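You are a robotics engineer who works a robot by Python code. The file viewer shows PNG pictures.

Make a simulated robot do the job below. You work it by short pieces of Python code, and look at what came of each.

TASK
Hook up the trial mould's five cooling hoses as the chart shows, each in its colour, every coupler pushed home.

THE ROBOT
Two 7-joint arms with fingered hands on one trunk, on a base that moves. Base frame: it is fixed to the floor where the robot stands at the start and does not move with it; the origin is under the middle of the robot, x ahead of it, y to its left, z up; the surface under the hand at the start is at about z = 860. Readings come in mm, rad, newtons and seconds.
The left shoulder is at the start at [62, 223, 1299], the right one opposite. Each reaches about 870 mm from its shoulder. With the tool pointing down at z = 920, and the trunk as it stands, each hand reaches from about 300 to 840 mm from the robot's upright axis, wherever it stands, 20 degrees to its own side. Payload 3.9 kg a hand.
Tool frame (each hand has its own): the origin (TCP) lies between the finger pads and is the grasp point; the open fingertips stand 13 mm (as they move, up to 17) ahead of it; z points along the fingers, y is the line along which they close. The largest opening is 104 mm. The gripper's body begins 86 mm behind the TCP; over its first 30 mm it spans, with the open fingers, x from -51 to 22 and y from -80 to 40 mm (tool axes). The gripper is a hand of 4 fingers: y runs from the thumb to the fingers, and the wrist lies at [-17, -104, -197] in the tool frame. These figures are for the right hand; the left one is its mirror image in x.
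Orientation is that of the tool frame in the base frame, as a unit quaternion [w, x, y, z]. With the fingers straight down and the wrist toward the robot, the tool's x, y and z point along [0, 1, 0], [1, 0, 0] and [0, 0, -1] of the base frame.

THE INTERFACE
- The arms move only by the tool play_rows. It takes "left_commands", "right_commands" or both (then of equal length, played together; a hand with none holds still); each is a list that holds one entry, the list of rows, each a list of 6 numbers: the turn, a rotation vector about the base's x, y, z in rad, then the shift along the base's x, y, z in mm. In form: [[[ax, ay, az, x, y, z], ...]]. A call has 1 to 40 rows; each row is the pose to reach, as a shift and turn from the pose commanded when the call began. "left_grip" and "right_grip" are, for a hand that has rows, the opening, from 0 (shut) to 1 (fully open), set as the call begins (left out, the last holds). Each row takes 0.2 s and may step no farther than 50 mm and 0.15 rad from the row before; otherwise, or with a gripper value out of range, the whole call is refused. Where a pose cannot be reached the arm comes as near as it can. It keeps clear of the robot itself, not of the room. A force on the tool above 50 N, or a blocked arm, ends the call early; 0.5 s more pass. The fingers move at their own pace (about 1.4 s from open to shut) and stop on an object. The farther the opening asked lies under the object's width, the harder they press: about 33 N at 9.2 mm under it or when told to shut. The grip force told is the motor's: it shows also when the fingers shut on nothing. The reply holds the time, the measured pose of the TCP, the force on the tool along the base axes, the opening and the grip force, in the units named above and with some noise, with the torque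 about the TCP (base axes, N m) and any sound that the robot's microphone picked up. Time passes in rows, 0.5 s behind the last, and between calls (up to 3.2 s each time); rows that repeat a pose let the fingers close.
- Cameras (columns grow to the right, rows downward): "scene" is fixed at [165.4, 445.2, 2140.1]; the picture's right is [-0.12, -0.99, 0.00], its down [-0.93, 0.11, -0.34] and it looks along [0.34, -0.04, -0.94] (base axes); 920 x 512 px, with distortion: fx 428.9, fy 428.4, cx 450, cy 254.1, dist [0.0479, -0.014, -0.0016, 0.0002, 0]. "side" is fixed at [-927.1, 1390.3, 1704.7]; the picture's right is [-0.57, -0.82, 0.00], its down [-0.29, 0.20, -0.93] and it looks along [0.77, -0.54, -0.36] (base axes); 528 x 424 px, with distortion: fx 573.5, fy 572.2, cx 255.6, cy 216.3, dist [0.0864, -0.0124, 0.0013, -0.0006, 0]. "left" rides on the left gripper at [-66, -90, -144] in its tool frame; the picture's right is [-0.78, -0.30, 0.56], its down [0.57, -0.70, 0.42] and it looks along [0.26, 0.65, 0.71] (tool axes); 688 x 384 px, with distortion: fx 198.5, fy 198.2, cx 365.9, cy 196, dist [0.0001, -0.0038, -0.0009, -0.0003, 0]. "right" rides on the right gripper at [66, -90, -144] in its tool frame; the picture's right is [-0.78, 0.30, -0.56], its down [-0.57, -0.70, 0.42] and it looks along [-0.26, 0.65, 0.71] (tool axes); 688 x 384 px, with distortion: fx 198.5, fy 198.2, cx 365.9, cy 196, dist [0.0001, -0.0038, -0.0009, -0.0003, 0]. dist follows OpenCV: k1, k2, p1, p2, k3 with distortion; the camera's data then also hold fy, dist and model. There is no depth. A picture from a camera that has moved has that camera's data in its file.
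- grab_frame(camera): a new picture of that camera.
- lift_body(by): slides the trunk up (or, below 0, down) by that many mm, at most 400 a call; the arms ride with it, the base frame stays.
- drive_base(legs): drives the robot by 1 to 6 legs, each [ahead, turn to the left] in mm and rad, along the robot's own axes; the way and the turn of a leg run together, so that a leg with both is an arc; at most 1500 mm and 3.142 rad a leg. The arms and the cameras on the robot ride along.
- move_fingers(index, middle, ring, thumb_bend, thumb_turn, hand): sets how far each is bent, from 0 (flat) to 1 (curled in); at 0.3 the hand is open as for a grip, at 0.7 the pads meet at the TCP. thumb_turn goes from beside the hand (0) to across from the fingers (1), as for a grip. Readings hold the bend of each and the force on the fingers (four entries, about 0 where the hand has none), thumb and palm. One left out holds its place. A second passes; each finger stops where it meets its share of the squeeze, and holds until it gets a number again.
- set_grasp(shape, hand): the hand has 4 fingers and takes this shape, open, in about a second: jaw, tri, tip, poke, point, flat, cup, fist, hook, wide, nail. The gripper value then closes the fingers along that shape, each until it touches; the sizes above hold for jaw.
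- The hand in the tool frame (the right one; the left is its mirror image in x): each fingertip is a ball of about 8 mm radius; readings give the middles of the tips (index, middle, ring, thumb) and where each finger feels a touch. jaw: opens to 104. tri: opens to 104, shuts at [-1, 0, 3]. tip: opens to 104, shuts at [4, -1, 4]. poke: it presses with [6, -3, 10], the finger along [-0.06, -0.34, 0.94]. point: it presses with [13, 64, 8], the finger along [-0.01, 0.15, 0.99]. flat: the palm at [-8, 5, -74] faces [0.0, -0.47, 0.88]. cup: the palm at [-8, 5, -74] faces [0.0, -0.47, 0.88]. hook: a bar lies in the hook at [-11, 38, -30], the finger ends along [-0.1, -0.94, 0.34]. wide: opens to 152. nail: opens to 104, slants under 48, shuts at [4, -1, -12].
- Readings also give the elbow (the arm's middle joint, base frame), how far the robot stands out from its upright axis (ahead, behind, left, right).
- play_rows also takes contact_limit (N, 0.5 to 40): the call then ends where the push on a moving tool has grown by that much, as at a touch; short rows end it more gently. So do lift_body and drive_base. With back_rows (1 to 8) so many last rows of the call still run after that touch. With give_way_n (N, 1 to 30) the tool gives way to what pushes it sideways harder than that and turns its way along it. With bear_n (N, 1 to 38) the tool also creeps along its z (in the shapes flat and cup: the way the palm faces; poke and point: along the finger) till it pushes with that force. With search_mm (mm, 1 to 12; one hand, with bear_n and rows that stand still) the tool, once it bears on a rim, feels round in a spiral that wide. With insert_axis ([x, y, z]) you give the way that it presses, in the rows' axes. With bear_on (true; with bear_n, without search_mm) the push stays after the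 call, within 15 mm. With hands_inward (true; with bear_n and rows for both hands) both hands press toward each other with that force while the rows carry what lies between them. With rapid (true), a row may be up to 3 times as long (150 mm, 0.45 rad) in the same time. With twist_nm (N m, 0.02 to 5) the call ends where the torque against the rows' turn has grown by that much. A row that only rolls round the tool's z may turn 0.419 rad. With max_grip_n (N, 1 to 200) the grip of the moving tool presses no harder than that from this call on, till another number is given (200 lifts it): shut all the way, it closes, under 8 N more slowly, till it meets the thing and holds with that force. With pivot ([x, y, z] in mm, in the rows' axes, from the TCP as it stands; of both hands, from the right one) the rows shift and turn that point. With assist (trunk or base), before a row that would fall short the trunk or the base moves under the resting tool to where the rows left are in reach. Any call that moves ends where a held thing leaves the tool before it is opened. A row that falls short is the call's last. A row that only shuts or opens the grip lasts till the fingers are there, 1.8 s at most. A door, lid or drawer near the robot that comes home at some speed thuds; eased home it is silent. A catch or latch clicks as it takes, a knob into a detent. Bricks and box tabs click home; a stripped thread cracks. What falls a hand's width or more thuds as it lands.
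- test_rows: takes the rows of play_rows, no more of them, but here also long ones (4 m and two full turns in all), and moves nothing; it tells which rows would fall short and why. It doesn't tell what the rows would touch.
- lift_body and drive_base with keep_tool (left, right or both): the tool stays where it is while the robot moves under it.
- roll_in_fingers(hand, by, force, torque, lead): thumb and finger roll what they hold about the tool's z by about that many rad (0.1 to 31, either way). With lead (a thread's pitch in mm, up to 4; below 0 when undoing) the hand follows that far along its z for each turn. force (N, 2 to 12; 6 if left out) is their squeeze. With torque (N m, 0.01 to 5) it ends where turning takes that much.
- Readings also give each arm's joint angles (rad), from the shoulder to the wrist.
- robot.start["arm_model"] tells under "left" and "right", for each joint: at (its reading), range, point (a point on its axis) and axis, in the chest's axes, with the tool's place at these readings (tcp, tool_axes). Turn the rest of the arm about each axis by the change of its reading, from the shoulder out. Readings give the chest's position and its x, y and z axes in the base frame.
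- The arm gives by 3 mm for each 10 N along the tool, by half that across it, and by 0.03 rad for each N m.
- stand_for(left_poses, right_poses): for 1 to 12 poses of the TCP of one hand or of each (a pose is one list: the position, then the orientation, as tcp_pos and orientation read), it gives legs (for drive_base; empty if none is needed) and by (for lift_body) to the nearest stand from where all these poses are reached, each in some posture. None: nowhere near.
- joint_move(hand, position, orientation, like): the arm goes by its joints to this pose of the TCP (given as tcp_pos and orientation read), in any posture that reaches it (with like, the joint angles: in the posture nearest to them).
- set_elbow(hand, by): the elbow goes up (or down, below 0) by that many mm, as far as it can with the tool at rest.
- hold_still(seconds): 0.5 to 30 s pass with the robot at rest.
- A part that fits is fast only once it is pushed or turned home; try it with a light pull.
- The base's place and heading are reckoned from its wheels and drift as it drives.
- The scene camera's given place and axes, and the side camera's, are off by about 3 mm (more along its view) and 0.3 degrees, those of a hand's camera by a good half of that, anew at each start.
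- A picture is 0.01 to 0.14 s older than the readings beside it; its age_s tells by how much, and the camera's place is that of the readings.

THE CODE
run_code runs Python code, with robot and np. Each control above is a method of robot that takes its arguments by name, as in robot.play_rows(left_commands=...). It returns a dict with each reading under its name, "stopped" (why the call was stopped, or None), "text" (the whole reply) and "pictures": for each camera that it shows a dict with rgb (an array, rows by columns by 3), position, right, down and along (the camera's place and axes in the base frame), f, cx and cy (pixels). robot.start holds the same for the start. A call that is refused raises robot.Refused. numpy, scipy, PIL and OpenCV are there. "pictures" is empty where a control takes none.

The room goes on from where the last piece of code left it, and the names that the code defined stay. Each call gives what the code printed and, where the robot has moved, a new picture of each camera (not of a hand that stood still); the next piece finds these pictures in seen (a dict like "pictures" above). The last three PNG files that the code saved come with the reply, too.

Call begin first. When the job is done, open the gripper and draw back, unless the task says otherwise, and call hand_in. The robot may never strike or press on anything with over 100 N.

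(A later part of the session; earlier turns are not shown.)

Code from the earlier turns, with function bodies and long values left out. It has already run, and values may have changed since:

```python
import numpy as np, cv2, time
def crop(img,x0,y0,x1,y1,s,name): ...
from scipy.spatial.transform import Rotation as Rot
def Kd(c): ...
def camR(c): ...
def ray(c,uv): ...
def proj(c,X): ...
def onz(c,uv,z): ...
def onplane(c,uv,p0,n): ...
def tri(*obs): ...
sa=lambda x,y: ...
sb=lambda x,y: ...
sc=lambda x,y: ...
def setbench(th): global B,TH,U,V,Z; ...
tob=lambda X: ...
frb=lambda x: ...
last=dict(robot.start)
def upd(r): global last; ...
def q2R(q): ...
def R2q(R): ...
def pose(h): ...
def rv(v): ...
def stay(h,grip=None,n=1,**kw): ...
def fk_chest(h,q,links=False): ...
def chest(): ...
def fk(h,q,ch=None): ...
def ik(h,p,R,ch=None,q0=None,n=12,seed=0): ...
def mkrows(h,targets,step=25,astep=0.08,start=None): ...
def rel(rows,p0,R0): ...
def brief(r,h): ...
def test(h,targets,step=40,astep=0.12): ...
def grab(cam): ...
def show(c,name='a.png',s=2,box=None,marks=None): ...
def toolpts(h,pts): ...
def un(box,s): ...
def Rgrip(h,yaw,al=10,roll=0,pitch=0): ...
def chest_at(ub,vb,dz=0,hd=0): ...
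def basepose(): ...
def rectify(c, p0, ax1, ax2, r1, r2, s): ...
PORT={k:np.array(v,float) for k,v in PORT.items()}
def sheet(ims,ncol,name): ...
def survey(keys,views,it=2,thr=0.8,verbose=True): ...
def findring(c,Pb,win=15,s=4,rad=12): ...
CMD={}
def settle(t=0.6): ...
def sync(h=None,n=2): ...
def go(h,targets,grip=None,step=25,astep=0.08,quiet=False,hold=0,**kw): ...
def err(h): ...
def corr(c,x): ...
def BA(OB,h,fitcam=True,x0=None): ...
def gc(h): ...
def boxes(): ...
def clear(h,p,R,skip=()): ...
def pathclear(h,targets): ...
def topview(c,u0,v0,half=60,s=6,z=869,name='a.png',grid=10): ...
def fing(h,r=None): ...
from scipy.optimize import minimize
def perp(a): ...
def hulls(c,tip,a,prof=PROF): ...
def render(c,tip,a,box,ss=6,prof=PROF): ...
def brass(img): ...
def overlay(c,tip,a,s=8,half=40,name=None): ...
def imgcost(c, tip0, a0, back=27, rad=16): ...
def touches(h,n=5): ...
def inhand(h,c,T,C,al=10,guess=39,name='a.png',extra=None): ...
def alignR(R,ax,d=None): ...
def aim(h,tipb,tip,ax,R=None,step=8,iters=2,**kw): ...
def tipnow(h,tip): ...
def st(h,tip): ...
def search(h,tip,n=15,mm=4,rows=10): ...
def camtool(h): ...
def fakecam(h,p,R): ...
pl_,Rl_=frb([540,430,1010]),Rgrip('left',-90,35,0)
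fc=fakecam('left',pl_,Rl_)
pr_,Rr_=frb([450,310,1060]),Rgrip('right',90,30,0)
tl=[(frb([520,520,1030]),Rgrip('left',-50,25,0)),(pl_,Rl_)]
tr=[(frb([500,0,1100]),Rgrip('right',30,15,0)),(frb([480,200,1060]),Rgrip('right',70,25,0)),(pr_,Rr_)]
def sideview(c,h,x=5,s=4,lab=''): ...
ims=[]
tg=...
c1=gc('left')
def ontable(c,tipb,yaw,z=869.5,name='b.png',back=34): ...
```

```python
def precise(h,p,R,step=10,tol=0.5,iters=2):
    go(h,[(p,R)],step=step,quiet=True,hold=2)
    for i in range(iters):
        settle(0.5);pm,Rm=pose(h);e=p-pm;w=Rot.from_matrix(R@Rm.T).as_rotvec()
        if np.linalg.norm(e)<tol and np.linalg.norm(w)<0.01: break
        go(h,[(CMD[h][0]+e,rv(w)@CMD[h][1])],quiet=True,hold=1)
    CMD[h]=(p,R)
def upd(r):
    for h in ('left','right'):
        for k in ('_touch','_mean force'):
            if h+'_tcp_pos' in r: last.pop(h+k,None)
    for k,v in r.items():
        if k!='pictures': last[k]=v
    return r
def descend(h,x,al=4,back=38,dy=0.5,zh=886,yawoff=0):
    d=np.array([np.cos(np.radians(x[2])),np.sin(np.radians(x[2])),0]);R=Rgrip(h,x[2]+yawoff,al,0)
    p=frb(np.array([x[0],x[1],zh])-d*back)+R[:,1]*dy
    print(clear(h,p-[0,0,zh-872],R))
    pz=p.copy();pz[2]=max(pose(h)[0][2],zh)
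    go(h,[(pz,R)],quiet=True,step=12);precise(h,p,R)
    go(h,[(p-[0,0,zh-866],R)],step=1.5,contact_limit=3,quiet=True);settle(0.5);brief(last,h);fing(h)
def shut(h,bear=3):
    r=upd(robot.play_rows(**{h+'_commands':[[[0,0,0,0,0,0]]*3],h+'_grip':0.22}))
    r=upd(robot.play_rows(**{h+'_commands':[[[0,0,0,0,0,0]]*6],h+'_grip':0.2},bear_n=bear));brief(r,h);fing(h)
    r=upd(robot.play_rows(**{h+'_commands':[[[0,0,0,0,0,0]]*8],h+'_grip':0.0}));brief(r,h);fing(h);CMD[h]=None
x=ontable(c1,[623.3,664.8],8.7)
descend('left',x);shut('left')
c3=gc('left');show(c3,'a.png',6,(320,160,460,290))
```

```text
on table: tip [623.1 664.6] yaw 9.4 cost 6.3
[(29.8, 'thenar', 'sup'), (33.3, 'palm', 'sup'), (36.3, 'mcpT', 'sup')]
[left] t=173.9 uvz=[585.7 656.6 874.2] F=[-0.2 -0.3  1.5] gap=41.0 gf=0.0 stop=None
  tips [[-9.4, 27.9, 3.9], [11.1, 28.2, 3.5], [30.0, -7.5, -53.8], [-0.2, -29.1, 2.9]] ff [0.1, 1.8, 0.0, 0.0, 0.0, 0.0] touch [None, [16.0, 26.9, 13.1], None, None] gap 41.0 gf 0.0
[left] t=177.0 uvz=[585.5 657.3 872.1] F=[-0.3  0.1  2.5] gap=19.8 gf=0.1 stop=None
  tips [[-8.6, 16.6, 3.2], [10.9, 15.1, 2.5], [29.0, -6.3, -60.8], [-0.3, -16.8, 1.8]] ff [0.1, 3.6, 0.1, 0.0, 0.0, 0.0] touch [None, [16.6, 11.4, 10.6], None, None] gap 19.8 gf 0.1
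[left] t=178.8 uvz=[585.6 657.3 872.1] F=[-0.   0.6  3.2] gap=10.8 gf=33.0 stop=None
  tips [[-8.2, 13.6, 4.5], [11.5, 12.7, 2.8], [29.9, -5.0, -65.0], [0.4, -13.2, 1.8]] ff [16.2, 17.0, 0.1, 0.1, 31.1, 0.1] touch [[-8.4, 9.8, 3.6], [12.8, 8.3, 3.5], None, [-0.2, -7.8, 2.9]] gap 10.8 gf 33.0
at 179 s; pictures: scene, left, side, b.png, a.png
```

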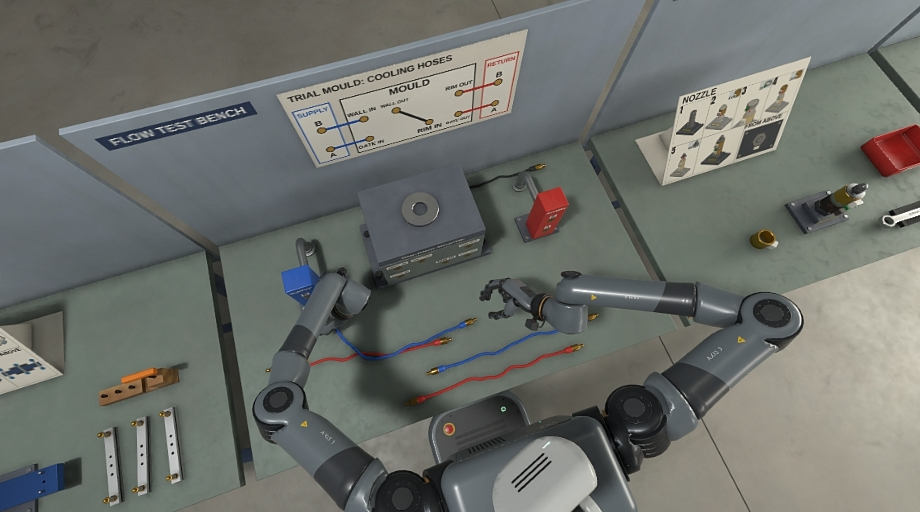

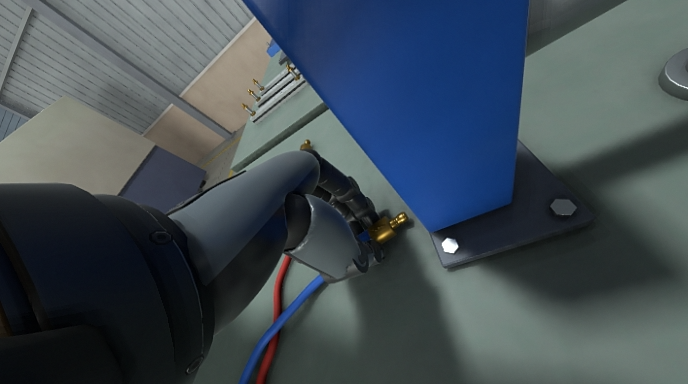

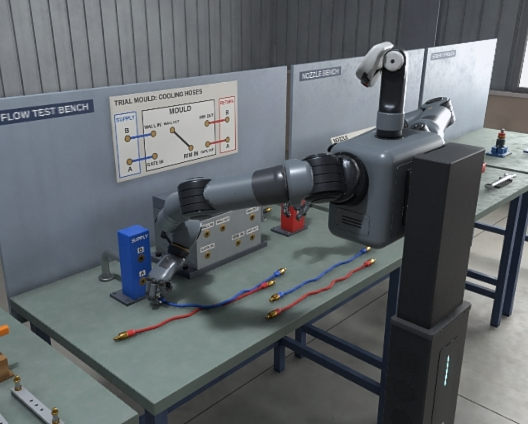

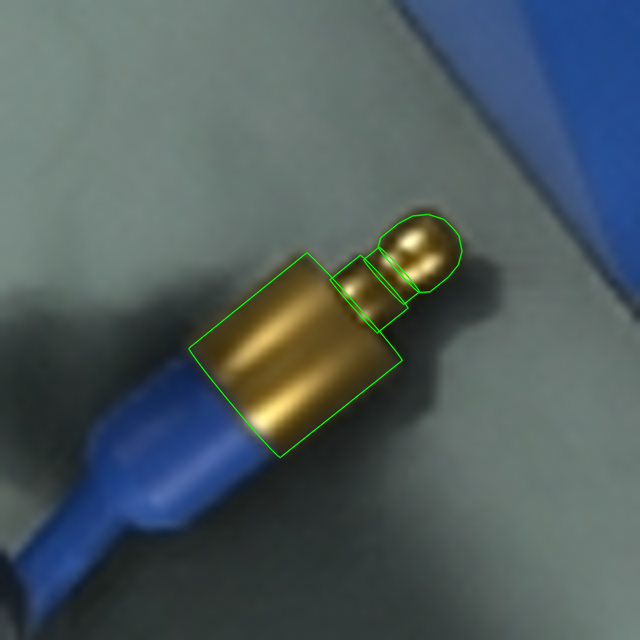

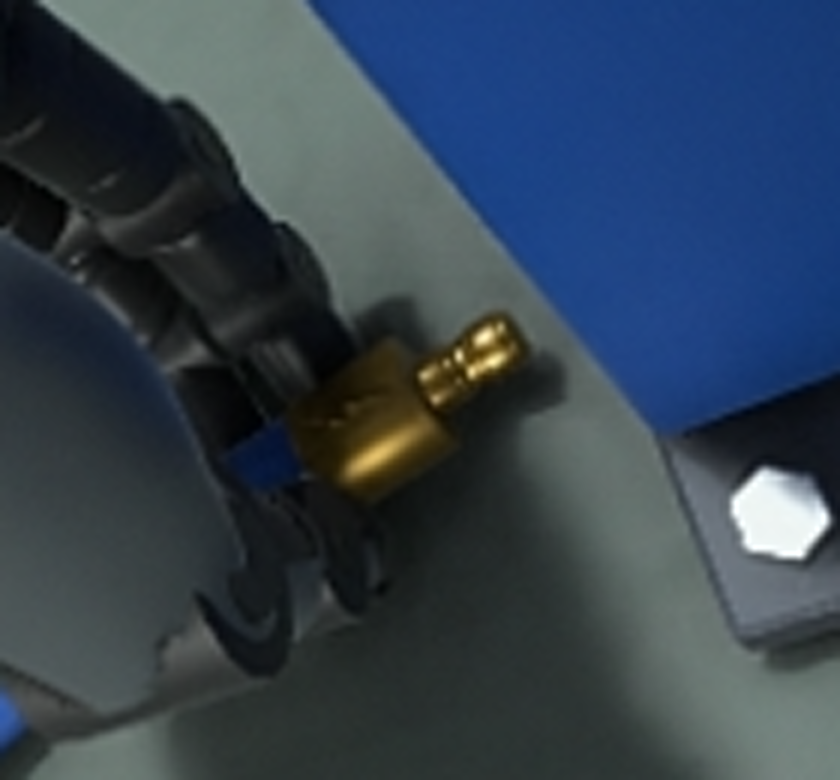

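```python
sync('left');b=tob(CMD['left'][0])
tg=[(frb(b+[-3,0,20]),None),(frb([560,674,922]),Rgrip('left',0,4,15)),(frb([565,679,923]),Rgrip('left',0,4,32))]
pathclear('left',tg);go('left',tg,step=8,astep=0.05);fing('left')
T,C=touches('left');print(T,C);c4=gc('left');tip,ax=inhand('left',c4,T,C,al=4,name='a.png')
pr_,Rr_=frb([510,550,965]),Rgrip('right',80,55,0)
fc=fakecam('right',pr_,Rr_);print(tob(fc['position']),proj(fc,[frb(PORT['SA']),frb(PORT['SA']-[60,0,0])]))
tr=[(frb([480,400,1000]),Rgrip('right',85,50,0)),(pr_,Rr_)];test('right',tr);pathclear('right',tr)
```

```text
min clearance ((9.5, 'cam', 'sup'), [561.0, 675.0, 922.0])
[left] t=183.4 uvz=[564.9 679.4 921.6] F=[-0.3 -0.1  0.3] gap=10.3 gf=33.0 stop=None
  tips [[-8.0, 15.2, 3.3], [10.7, 11.6, 4.0], [29.9, -5.0, -65.0], [0.0, -12.0, 2.1]] ff [17.8, 13.4, 0.0, 0.0, 31.9, 0.0] touch [[-8.8, 9.8, 3.5], [11.3, 6.5, 2.6], None, [-1.0, -7.3, 3.4]] gap 10.3 gf 33.0
[[-8.7 10.1  4.1]
 [10.8  7.9  3.5]
 [-0.9 -8.2  2.8]] [[ -8.   15.2   3.3]
 [ 10.8  11.9   3.9]
 [  0.  -12.3   2.1]]
inhand: len 39.0 y 0.6 z 2.4 yaw 5.8 pitch 1.3 cost 24.5 tip [-38.6   4.6   6. ] | world tip [604.4 681.8 915.8] dir deg (v,z) [ 4.2 -4.3]
[ 407.1  485.6 1102.7] [[311.6 195.7]
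 [298.2 223.4]]
right hand would fall short: row 7, 8, 9 (row 7: joint 5 at its end (1 is at the shoulder); short by 36.0 mm and 0.035 rad; another posture of the arm reaches the last pose; with assist the robot looks for a place from which the rows are in reach)
right fingertips at the last pose, as now bent (base frame): [[409.0, 652.0, 970.0], [410.0, 641.0, 954.0], [381.0, 581.0, 972.0], [363.0, 644.0, 964.0]]
min clearance ((72.6, 'pipM', 'mould'), [504.0, 522.0, 972.0])
at 186 s; pictures: scene, left, side, a.png
```

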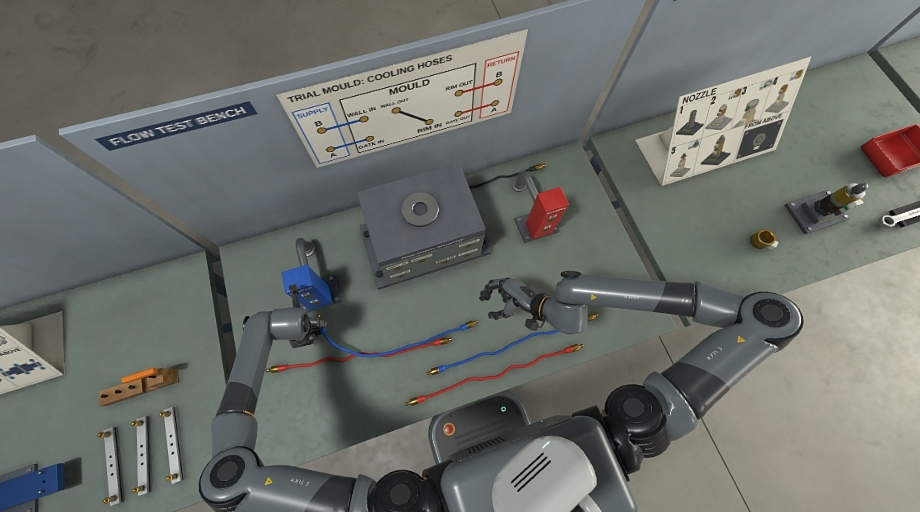

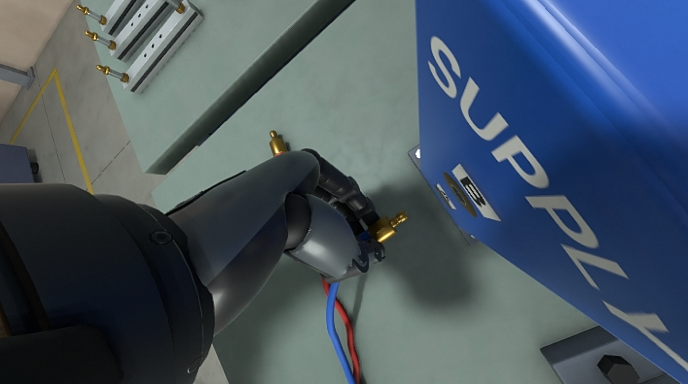

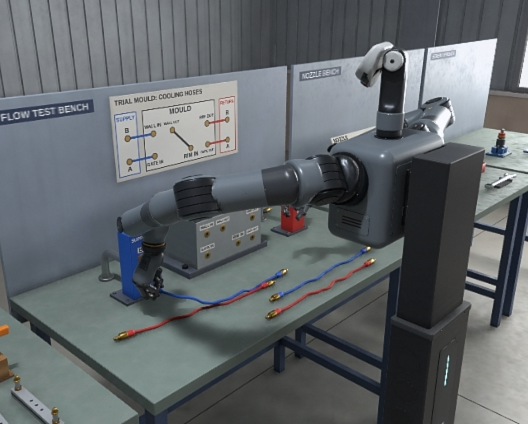

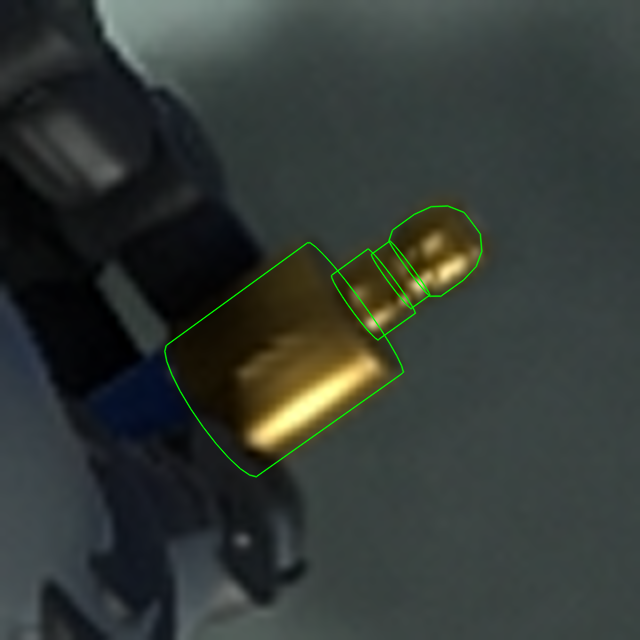

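```python
for p_,y_,a_,ro in [([530,540,950],85,42,-10),([530,540,950],95,45,-20),([520,530,950],100,45,-30)]:
    pr_,Rr_=frb(p_),Rgrip('right',y_,a_,ro)
    fc=fakecam('right',pr_,Rr_);print(tob(fc['position']),proj(fc,[frb(PORT['SA']),frb(PORT['SA']-[60,0,0])]),tob(pr_+Rr_@[-17,-104,-197]))
    tr=[(frb([480,400,1000]),Rgrip('right',90,42,-10)),(pr_,Rr_)];test('right',tr);pathclear('right',tr)
```

```text
[ 411.   502.  1084.5] [[294.  187.1]
 [271.  211.7]] [ 392.   407.1 1064.9]
right hand would fall short: row 6, 7, 8, 9 (row 6: the arm would meet the robot's body; short by 24.0 mm and 0.017 rad; another posture of the arm reaches the last pose; with assist the robot looks for a place from which the rows are in reach)
right fingertips at the last pose, as now bent (base frame): [[429.0, 649.0, 957.0], [433.0, 635.0, 944.0], [405.0, 578.0, 969.0], [385.0, 636.0, 945.0]]
min clearance ((56.0, 'pipM', 'mould'), [524.0, 522.0, 956.0])
[ 399.5  472.3 1059.9] [[315.9 196.1]
 [290.  213.2]] [ 402.5  376.9 1034. ]
every row is in reach
right fingertips at the last pose, as now bent (base frame): [[425.0, 652.0, 961.0], [434.0, 640.0, 948.0], [414.0, 577.0, 964.0], [387.0, 632.0, 941.0]]
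min clearance ((53.9, 'mcpR', 'mould'), [530.0, 540.0, 950.0])
[ 379.1  448.2 1034.6] [[323.9 204.8]
 [297.7 215.3]] [ 394.9  354.3 1008.2]
every row is in reach
right fingertips at the last pose, as now bent (base frame): [[414.0, 641.0, 965.0], [426.0, 630.0, 953.0], [409.0, 565.0, 961.0], [381.0, 619.0, 937.0]]
min clearance ((64.2, 'mcpR', 'mould'), [520.0, 530.0, 950.0])
at 186 s; pictures: scene, side
```

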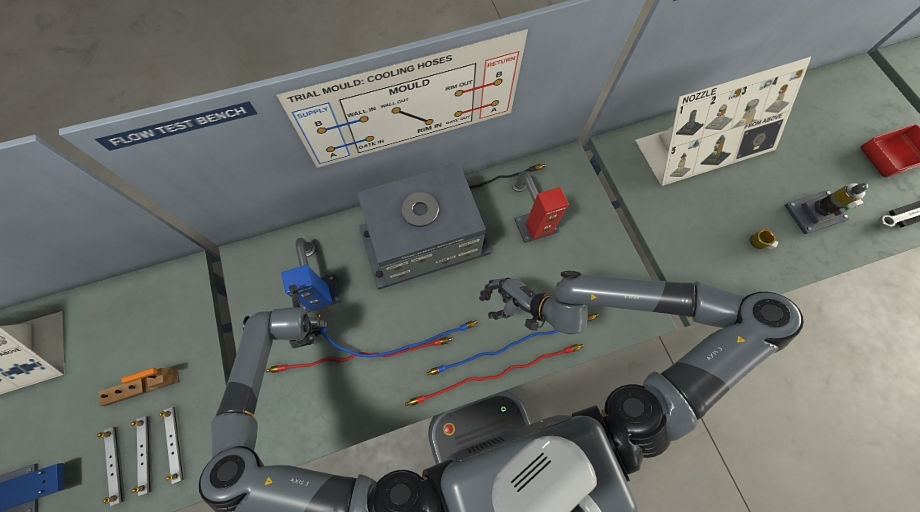

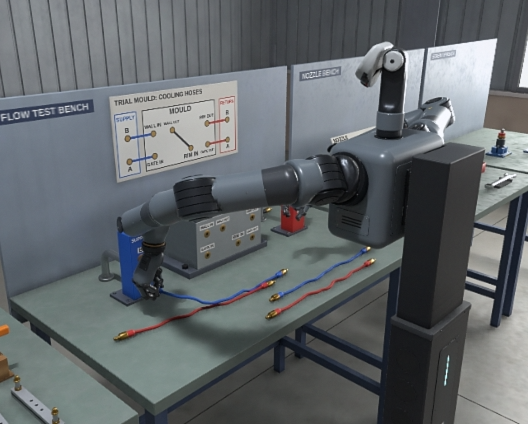

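```python
pr_,Rr_=frb([535,540,950]),Rgrip('right',95,45,-20)
go('right',[(frb([480,400,1000]),Rgrip('right',90,42,-10)),(pr_,Rr_)],contact_limit=None) if False else go('right',[(frb([480,400,1000]),Rgrip('right',90,42,-10)),(pr_,Rr_)])
PORT['SA']=np.array([637,678.5,920.8]);PORT['SB']=np.array([637,678.5,995.8])
aim('left',PORT['SA']-[14,0,0],tip,ax)
def avg(h,n=4):
    cs=[]
    for i in range(n): cs.append(gc(h))
    c=dict(cs[-1]);c['rgb']=np.mean([k['rgb'] for k in cs],0).round().astype(np.uint8);return c
cr=avg('right');p,R=pose('left');uv=proj(cr,frb(PORT['SA']))
show(cr,'a.png',10,(uv[0]-55,uv[1]-50,uv[0]+35,uv[1]+30),proj(cr,[frb(PORT['SA']),frb(PORT['SB']),p+R@tip,p+R@(tip-16*ax),p+R@(tip-36*ax)]))
print(findring(cr,PORT['SA']),findring(cr,PORT['SB']))
```

```text
[right] t=189.6 uvz=[536.5 539.2 947.4] F=[-0.3 -0.4  0.5] gap=33.0 gf=0.1 stop=None
tip at [623.4 679.3 921.1] dir [-0.1  0. ] F [ 0.2 -0.2 -0.3]
(array([637. , 678.3, 920.6]), 0.8028380274772644) (array([637. , 678. , 996.8]), 0.8018127679824829)
at 194 s; pictures: scene, right, left, side, a.png
```

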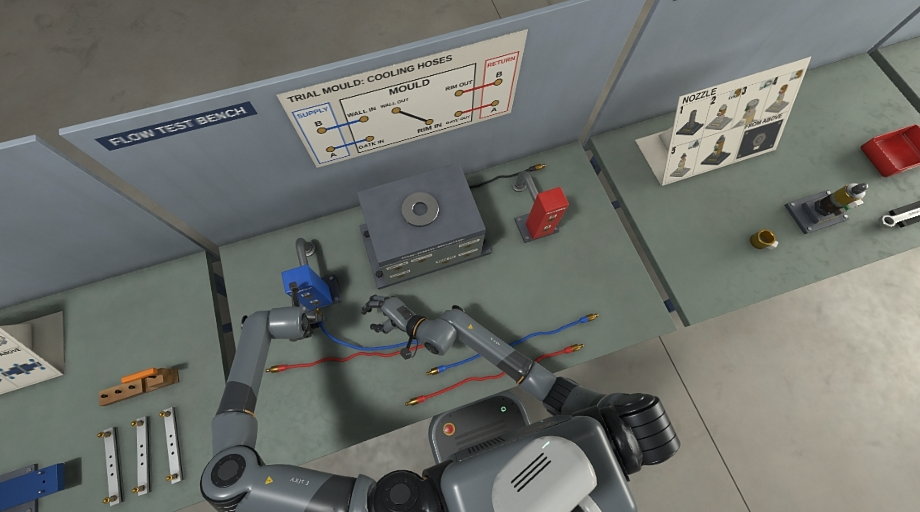

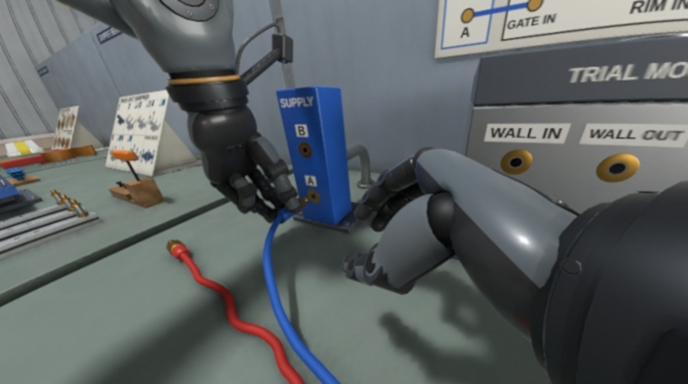

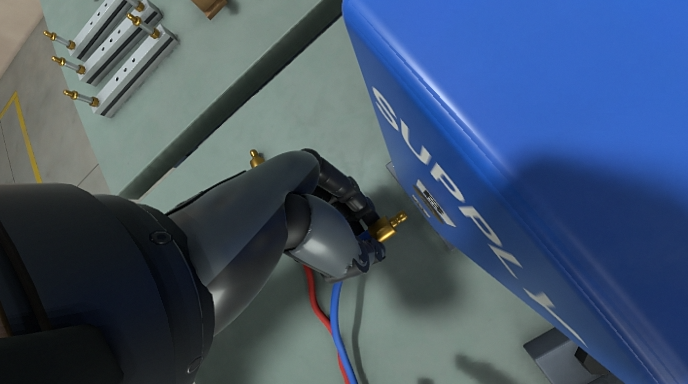

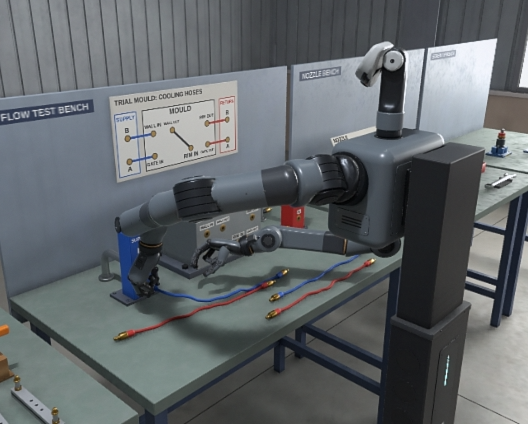

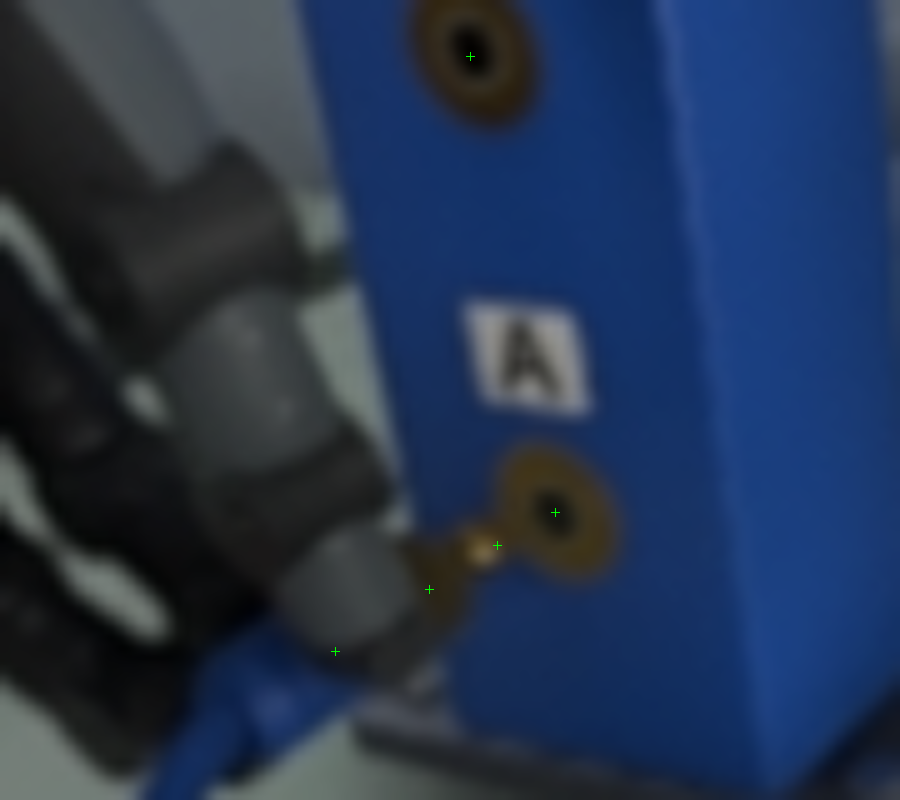

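```python
print(tob(last['right_elbow']),last['right_joint angles'])
def probe(h,tip,ax,port,dv=0,dz=0,lim=3,depth=17,start=3,R=None):
    R=alignR(pose(h)[1],ax) if R is None else R
    t=tipnow(h,tip)
    if t[0]>port[0]-start+1:
        if CMD.get(h) is None: sync(h,1)
        go(h,[(CMD[h][0]-U*(t[0]-port[0]+start),None)],quiet=True,step=3)
    precise(h,frb(port+[-start,dv,dz])-R@tip,R,step=5,tol=0.35,iters=3)
    t0=tipnow(h,tip)
    r=go(h,[(CMD[h][0]+U*(start+depth),None)],step=1.0,contact_limit=lim,quiet=True)
    settle(0.6);t=tipnow(h,tip);snd=[l for l in r['text'].split('\n') if 'sound' in l or 'click' in l]
    print('probe from',t0-port,'-> depth/off',t-port,'F',tob(last[h+'_mean force']),'gf',last[h+'_grip_force'],'stopped' if r['stopped'] else 'free',snd);return t-port
probe('left',tip,ax,PORT['SA'],0,-0.5)
cr=avg('right');p,R=pose('left');uv=proj(cr,frb(PORT['SA']))
show(cr,'a.png',14,(uv[0]-35,uv[1]-25,uv[0]+20,uv[1]+25),proj(cr,[frb(PORT['SA']),p+R@(tip-16*ax),p+R@(tip-36*ax)]))
c6=gc('left');show(c6,'b.png',8,(360,180,450,260))
```

```text
[ 161.8  130.7 1023. ] [0.164, -0.07, -0.571, 1.459, -2.861, 0.401, -2.62]
probe from [-3.2  0.1 -1.2] -> depth/off [ 3.6 -1.  -0.4] F [-1.  -0.2 -1.5] gf 33.0 stopped []
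at 202 s; pictures: scene, left, side, a.png, b.png
```

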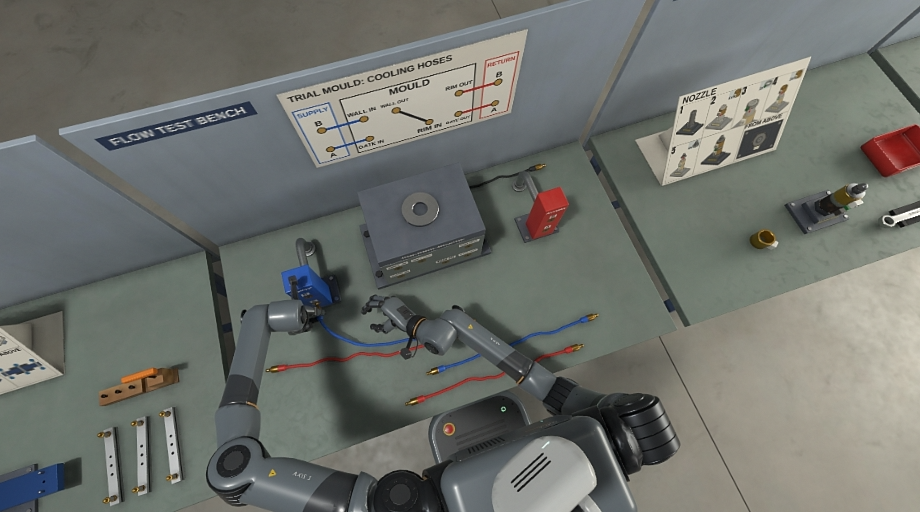

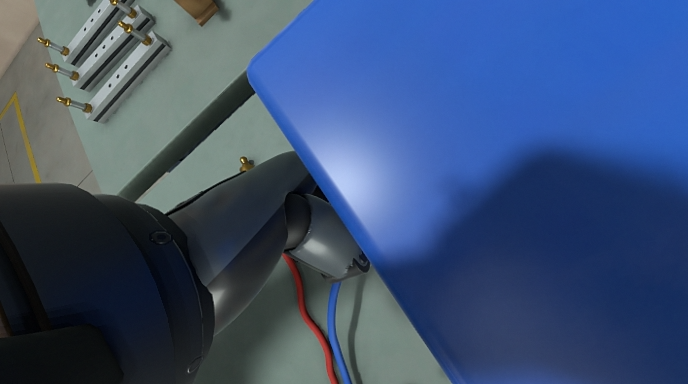

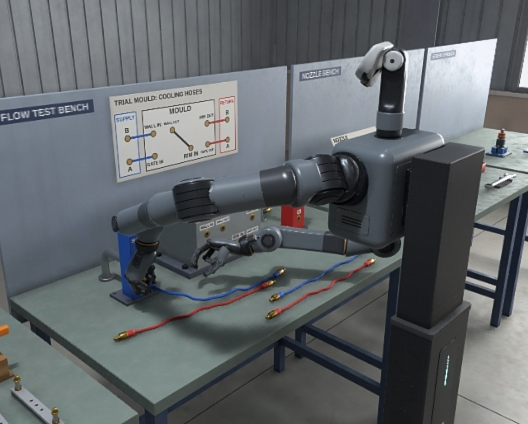

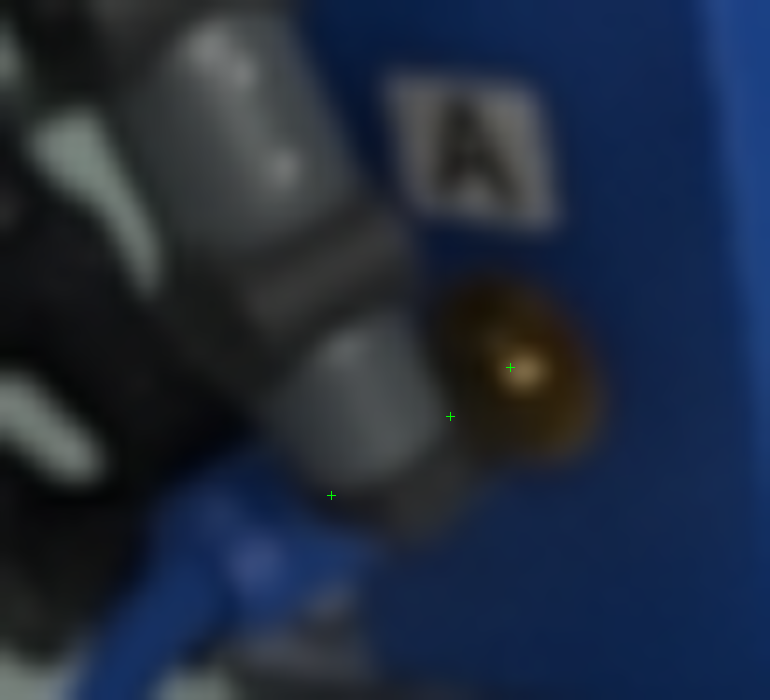

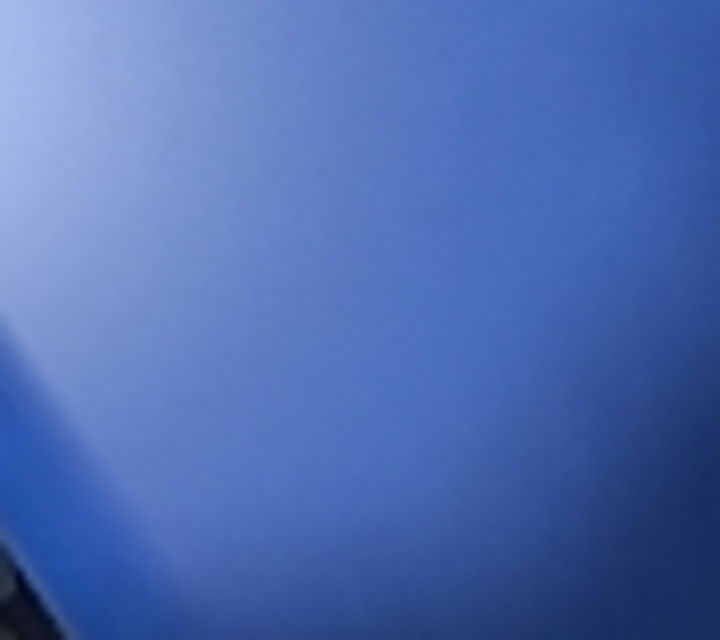

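```python
STD=('left_','right_','t:','trunk','robot x','stands','chest','left joints','right joints')
def extra(r): return [l for l in r['text'].split('\n') if not l.startswith(STD)]
def nudge(h,d,w=None,n=4,**kw):
    row=[float(x) for x in np.r_[frb(w) if w is not None else np.zeros(3),frb(d)]]
    r=upd(robot.play_rows(**{h+'_commands':[[row]*n]},**kw));CMD[h]=None;return r
def feed(h,tip,port,steps=8,du=1.2,fmax=8,k=0.35,F0=np.array([0,0,-0.3]),dmax=18):
    settle(0.5);F=tob(last[h+'_mean force'])-F0;clicked=False
    for i in range(steps):
        d=np.r_[du,np.clip(k*F[1:],-0.9,0.9)]
        if np.hypot(*F[1:])>3: d[0]=0.3*du
        r=nudge(h,d);e=extra(r);r2=settle(0.5);e+=extra(r2);F=tob(last[h+'_mean force'])-F0;t=tipnow(h,tip)-port
        tc=last.get(h+'_touch')
        print(i,'off',t,'F',F,'gap',last[h+'_finger_gap'],'gf',last[h+'_grip_force'],'tz',[None if q is None else q[2] for q in tc] if tc else None,e)
        if any('click' in l for l in e): clicked=True;break
        if r['stopped'] or -F[0]>fmax or t[0]>dmax or last[h+'_finger_gap']<8.5: break
    return clicked
feed('left',tip,PORT['SA'],steps=10)
cr=avg('right');p,R=pose('left');uv=proj(cr,frb(PORT['SA']))
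show(cr,'a.png',14,(uv[0]-35,uv[1]-25,uv[0]+20,uv[1]+25))
```

```text
0 off [ 4.6  0.1 -1.4] F [-2.6  0.4 -0.4] gap 10.3 gf 33.3 tz [3.1, 2.9, None, 3.3] []
1 off [ 4.   0.7 -3.1] F [-3.7  0.3 -1.3] gap 10.4 gf 32.5 tz [2.9, 2.8, None, 3.2] []
2 off [ 6.   0.9 -2.4] F [-5.3  0.7 -0.4] gap 10.5 gf 33.4 tz [2.9, 3.4, None, 3.0] []
3 off [ 6.6 -0.5 -2.2] F [-6.   0.3 -0.8] gap 10.3 gf 33.2 tz [3.0, 3.0, None, 2.6] []
4 off [ 9.2  1.1 -1.1] F [-3.9 -1.   0.3] gap 10.3 gf 33.3 tz [2.6, 3.2, None, 3.2] []
5 off [ 9.4  1.  -0.9] F [-5.2 -0.7 -0. ] gap 10.3 gf 33.0 tz [2.2, 2.7, None, 3.2] []
6 off [ 9.7  1.1 -1.2] F [-7.1 -0.6  1. ] gap 10.3 gf 33.3 tz [3.0, 3.2, None, 2.6] []
7 off [ 9.8  0.9 -3.2] F [-8.1 -0.4 -0.2] gap 10.3 gf 32.4 tz [3.2, 3.0, None, 3.4] []
at 214 s; pictures: scene, left, side, a.png
```

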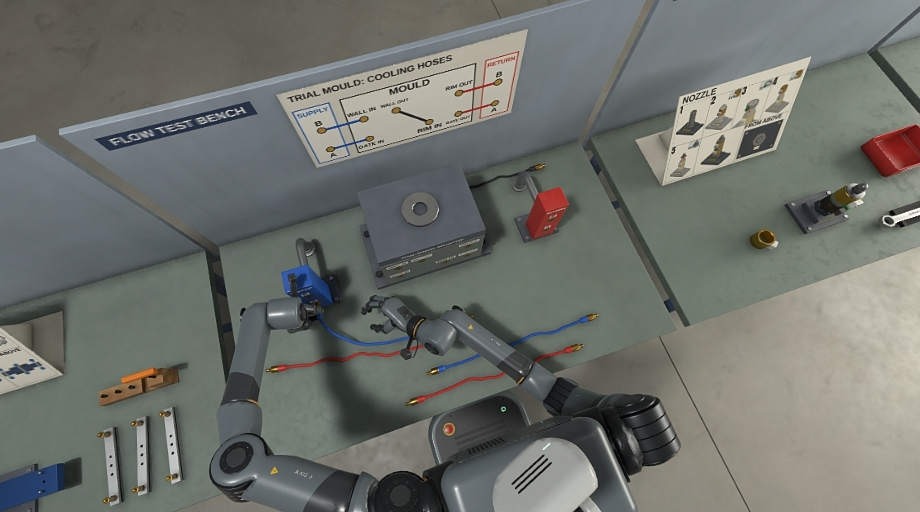

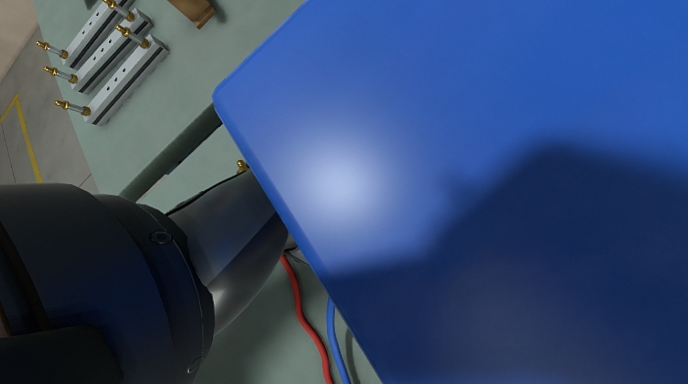

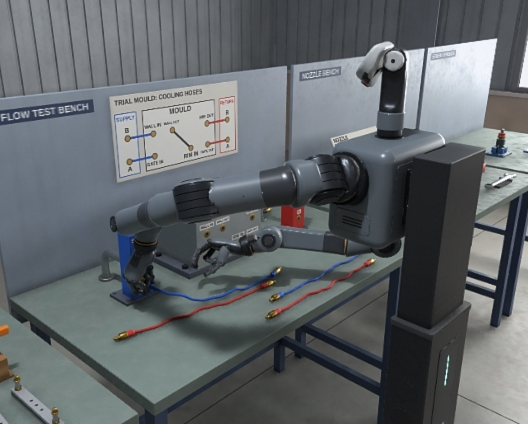

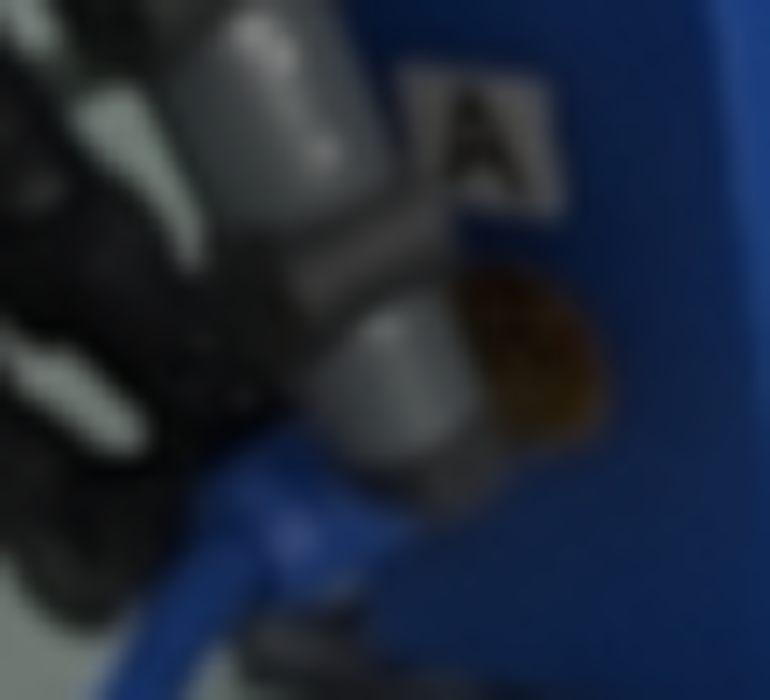

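```python
feed('left',tip,PORT['SA'],steps=14,fmax=24,dmax=21)
cr=avg('right');p,R=pose('left');uv=proj(cr,frb(PORT['SA']))
show(cr,'a.png',14,(uv[0]-35,uv[1]-25,uv[0]+20,uv[1]+25));fing('left')
```

```text
0 off [10.1  0.7 -3.6] F [-9.7  0.6  1.6] gap 10.3 gf 33.0 tz [3.1, 2.7, None, 3.1] []
1 off [10.2  0.7 -3.5] F [-10.1   0.8   0.1] gap 10.3 gf 33.6 tz [2.7, 3.1, None, 3.6] []
2 off [11.2  0.2 -3.4] F [-12.2   0.1   0.3] gap 9.9 gf 33.8 tz [2.9, 2.7, None, 3.1] []
3 off [11.6  0.1 -3.4] F [-13.7   0.3   0.3] gap 9.9 gf 32.7 tz [2.7, 2.6, None, 2.7] []
4 off [10.5  0.9 -2. ] F [-15.5  -0.5   1. ] gap 9.9 gf 33.0 tz [2.8, 2.9, None, 3.0] []
5 off [10.8  0.8 -1.9] F [-16.   -0.5   1.1] gap 9.8 gf 32.9 tz [2.6, 2.5, None, 3.5] []
6 off [15.7 -0.4 -1.8] F [-12.4  -0.1  -0.6] gap 9.8 gf 33.1 tz [3.7, 3.2, None, 3.7] ['heard: snap']
7 off [15.8 -0.4 -1.9] F [-14.4  -0.3   0.1] gap 9.8 gf 33.3 tz [3.2, 2.8, None, 3.6] []
8 off [16.2 -0.2 -2. ] F [-16.3  -0.4   1.1] gap 9.8 gf 33.0 tz [3.4, 2.9, None, 2.9] []
9 off [16.2 -0.2 -2. ] F [-16.4  -0.2   0.7] gap 9.8 gf 32.8 tz [2.7, 3.2, None, 2.2] []
10 off [17.5  0.2 -2. ] F [-16.2  -0.    1. ] gap 9.8 gf 32.7 tz [4.6, 3.0, None, 3.2] []
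11 off [18.3  0.4 -1.9] F [-17.   -0.3   0.6] gap 9.8 gf 32.7 tz [4.3, 3.9, None, 1.7] []
12 off [21.4  0.6 -1.4] F [-17.7  -0.    1. ] gap 9.9 gf 32.5 tz [3.9, 3.2, None, 2.1] []
  tips [[-7.4, 13.6, 4.1], [10.4, 12.1, 3.9], [29.9, -5.0, -65.0], [4.3, -14.9, 2.2]] ff [17.0, 15.2, 0.0, 0.1, 34.4, 0.1] touch [[-7.7, 9.2, 3.9], [10.7, 6.6, 3.2], None, [3.3, -8.8, 2.1]] gap 9.9 gf 32.5
at 233 s; pictures: scene, left, side, a.png
```

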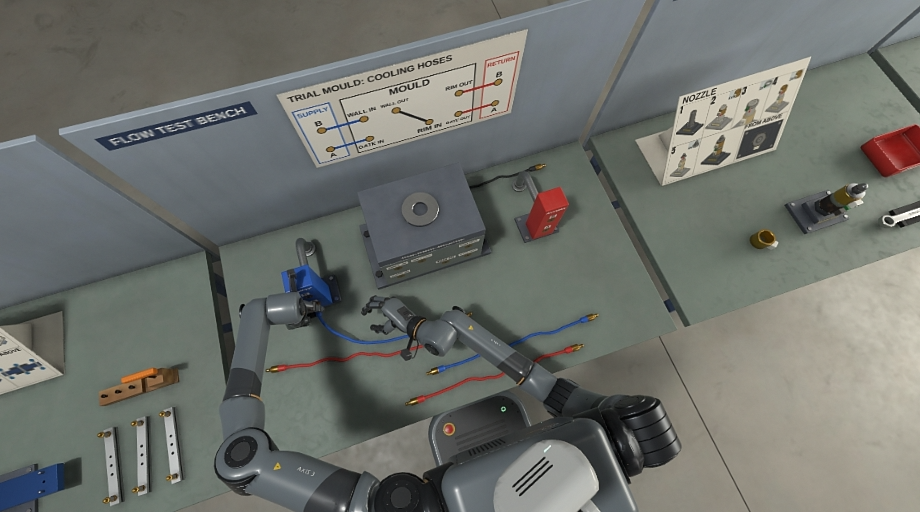

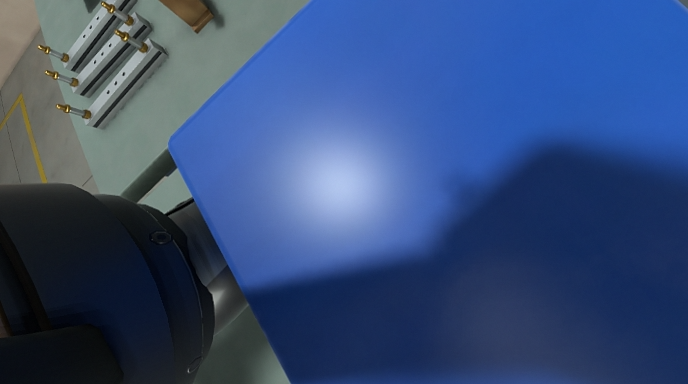

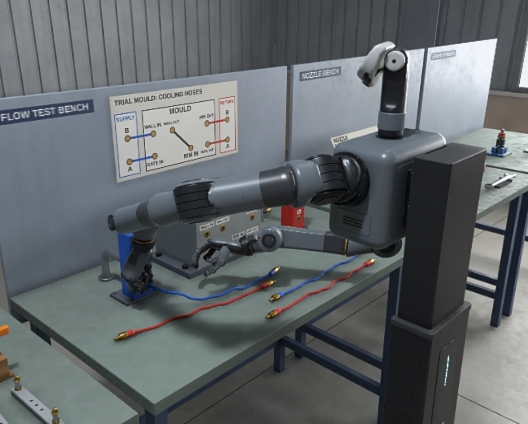

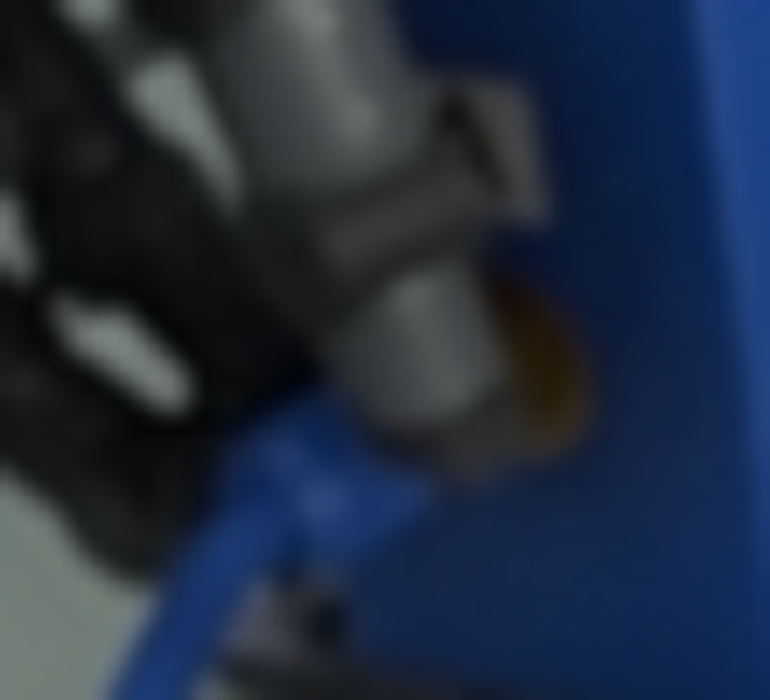

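```python
def relax(h,tip,port,target=0,n=8):
    for i in range(n):
        settle(0.5);F=tob(last[h+'_mean force'])-[target,0,-0.3]
        print('  relax off',tipnow(h,tip)-port,'F',tob(last[h+'_mean force']),extra(last))
        if np.abs(F).max()<1.2: break
        r=nudge(h,np.clip(F*[0.5,0.3,0.3],-4,4))
        if extra(r): print(extra(r))
relax('left',tip,PORT['SA']);relax('left',tip,PORT['SA'],target=4,n=3);relax('left',tip,PORT['SA'])
r=stay('left',0.3,n=5);brief(r,'left');fing('left')
sync('left');go('left',[(CMD['left'][0]+frb([-8,0,0])-CMD['left'][1][:,2]*40,None),(frb([540,690,980]),Rgrip('left',0,20,15))],step=10)
settle();c6=gc('left');cr=avg('right');uv=proj(cr,frb(PORT['SA']))
show(cr,'a.png',12,(uv[0]-40,uv[1]-25,uv[0]+20,uv[1]+30));overlay(c6,frb(PORT['SA']+[16,0,0]),U,name='b.png')
```

```text
relax off [21.4  0.6 -1.4] F [-18.2  -0.7   0.5] []
  relax off [21.   0.3 -0.9] F [-11.2   0.6  -1.8] []
  relax off [19.6 -0.4 -0.8] F [-4.5  1.1 -1.5] []
  relax off [19.4 -0.6 -0.7] F [-1.4  1.6 -1.9] []
  relax off [19.3 -0.6 -0.9] F [ 1.9  1.6 -0.2] []
  relax off [19.5 -0.4 -0.8] F [ 0.4  0.4 -1.4] []
  relax off [19.5 -0.4 -0.8] F [-0.1  0.1 -2.1] []
  relax off [19.3 -0.3 -0.7] F [ 3.9  0.7 -2.3] []
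  relax off [19.3 -0.2 -0.7] F [ 4.4  0.8 -2.4] []
  relax off [19.4 -0.1 -0.9] F [ 3.2 -0.1 -0.5] []
  relax off [19.5 -0.1 -1. ] F [ 2.4 -0.9 -0.1] []
  relax off [19.7  0.2 -1.1] F [-0.  -2.8  0.5] []
  relax off [19.6  0.1 -1.1] F [-0.5 -1.3  0.6] []
  relax off [19.8 -0.1 -1.2] F [-1.9 -0.4  0.2] []
  relax off [17.9  0.3 -0.6] F [-1.3  0.3 -0.5] []
  relax off [17.8 -0.  -0.7] F [ 2.5  1.1 -0.1] []
  relax off [17.9  0.2 -0.7] F [ 0.2 -0.1  0.7] []
[left] t=259.3 uvz=[615.2 679.9 922.4] F=[-0.6  0.2  0.2] gap=32.7 gf=0.0 stop=None
  tips [[-8.9, 26.3, 4.6], [11.3, 23.1, 4.3], [30.1, -7.3, -53.4], [-0.6, -24.6, 3.0]] ff [1.0, 0.0, 0.0, 0.0, 0.1, 0.0] touch [[-17.9, 33.1, -7.8], None, None, None] gap 32.7 gf 0.0
[left] t=263.0 uvz=[541.9 689.8 978.4] F=[-0.6  0.2  0.5] gap=32.9 gf=0.1 stop=None
at 264 s; pictures: scene, left, side, a.png, b.png
```

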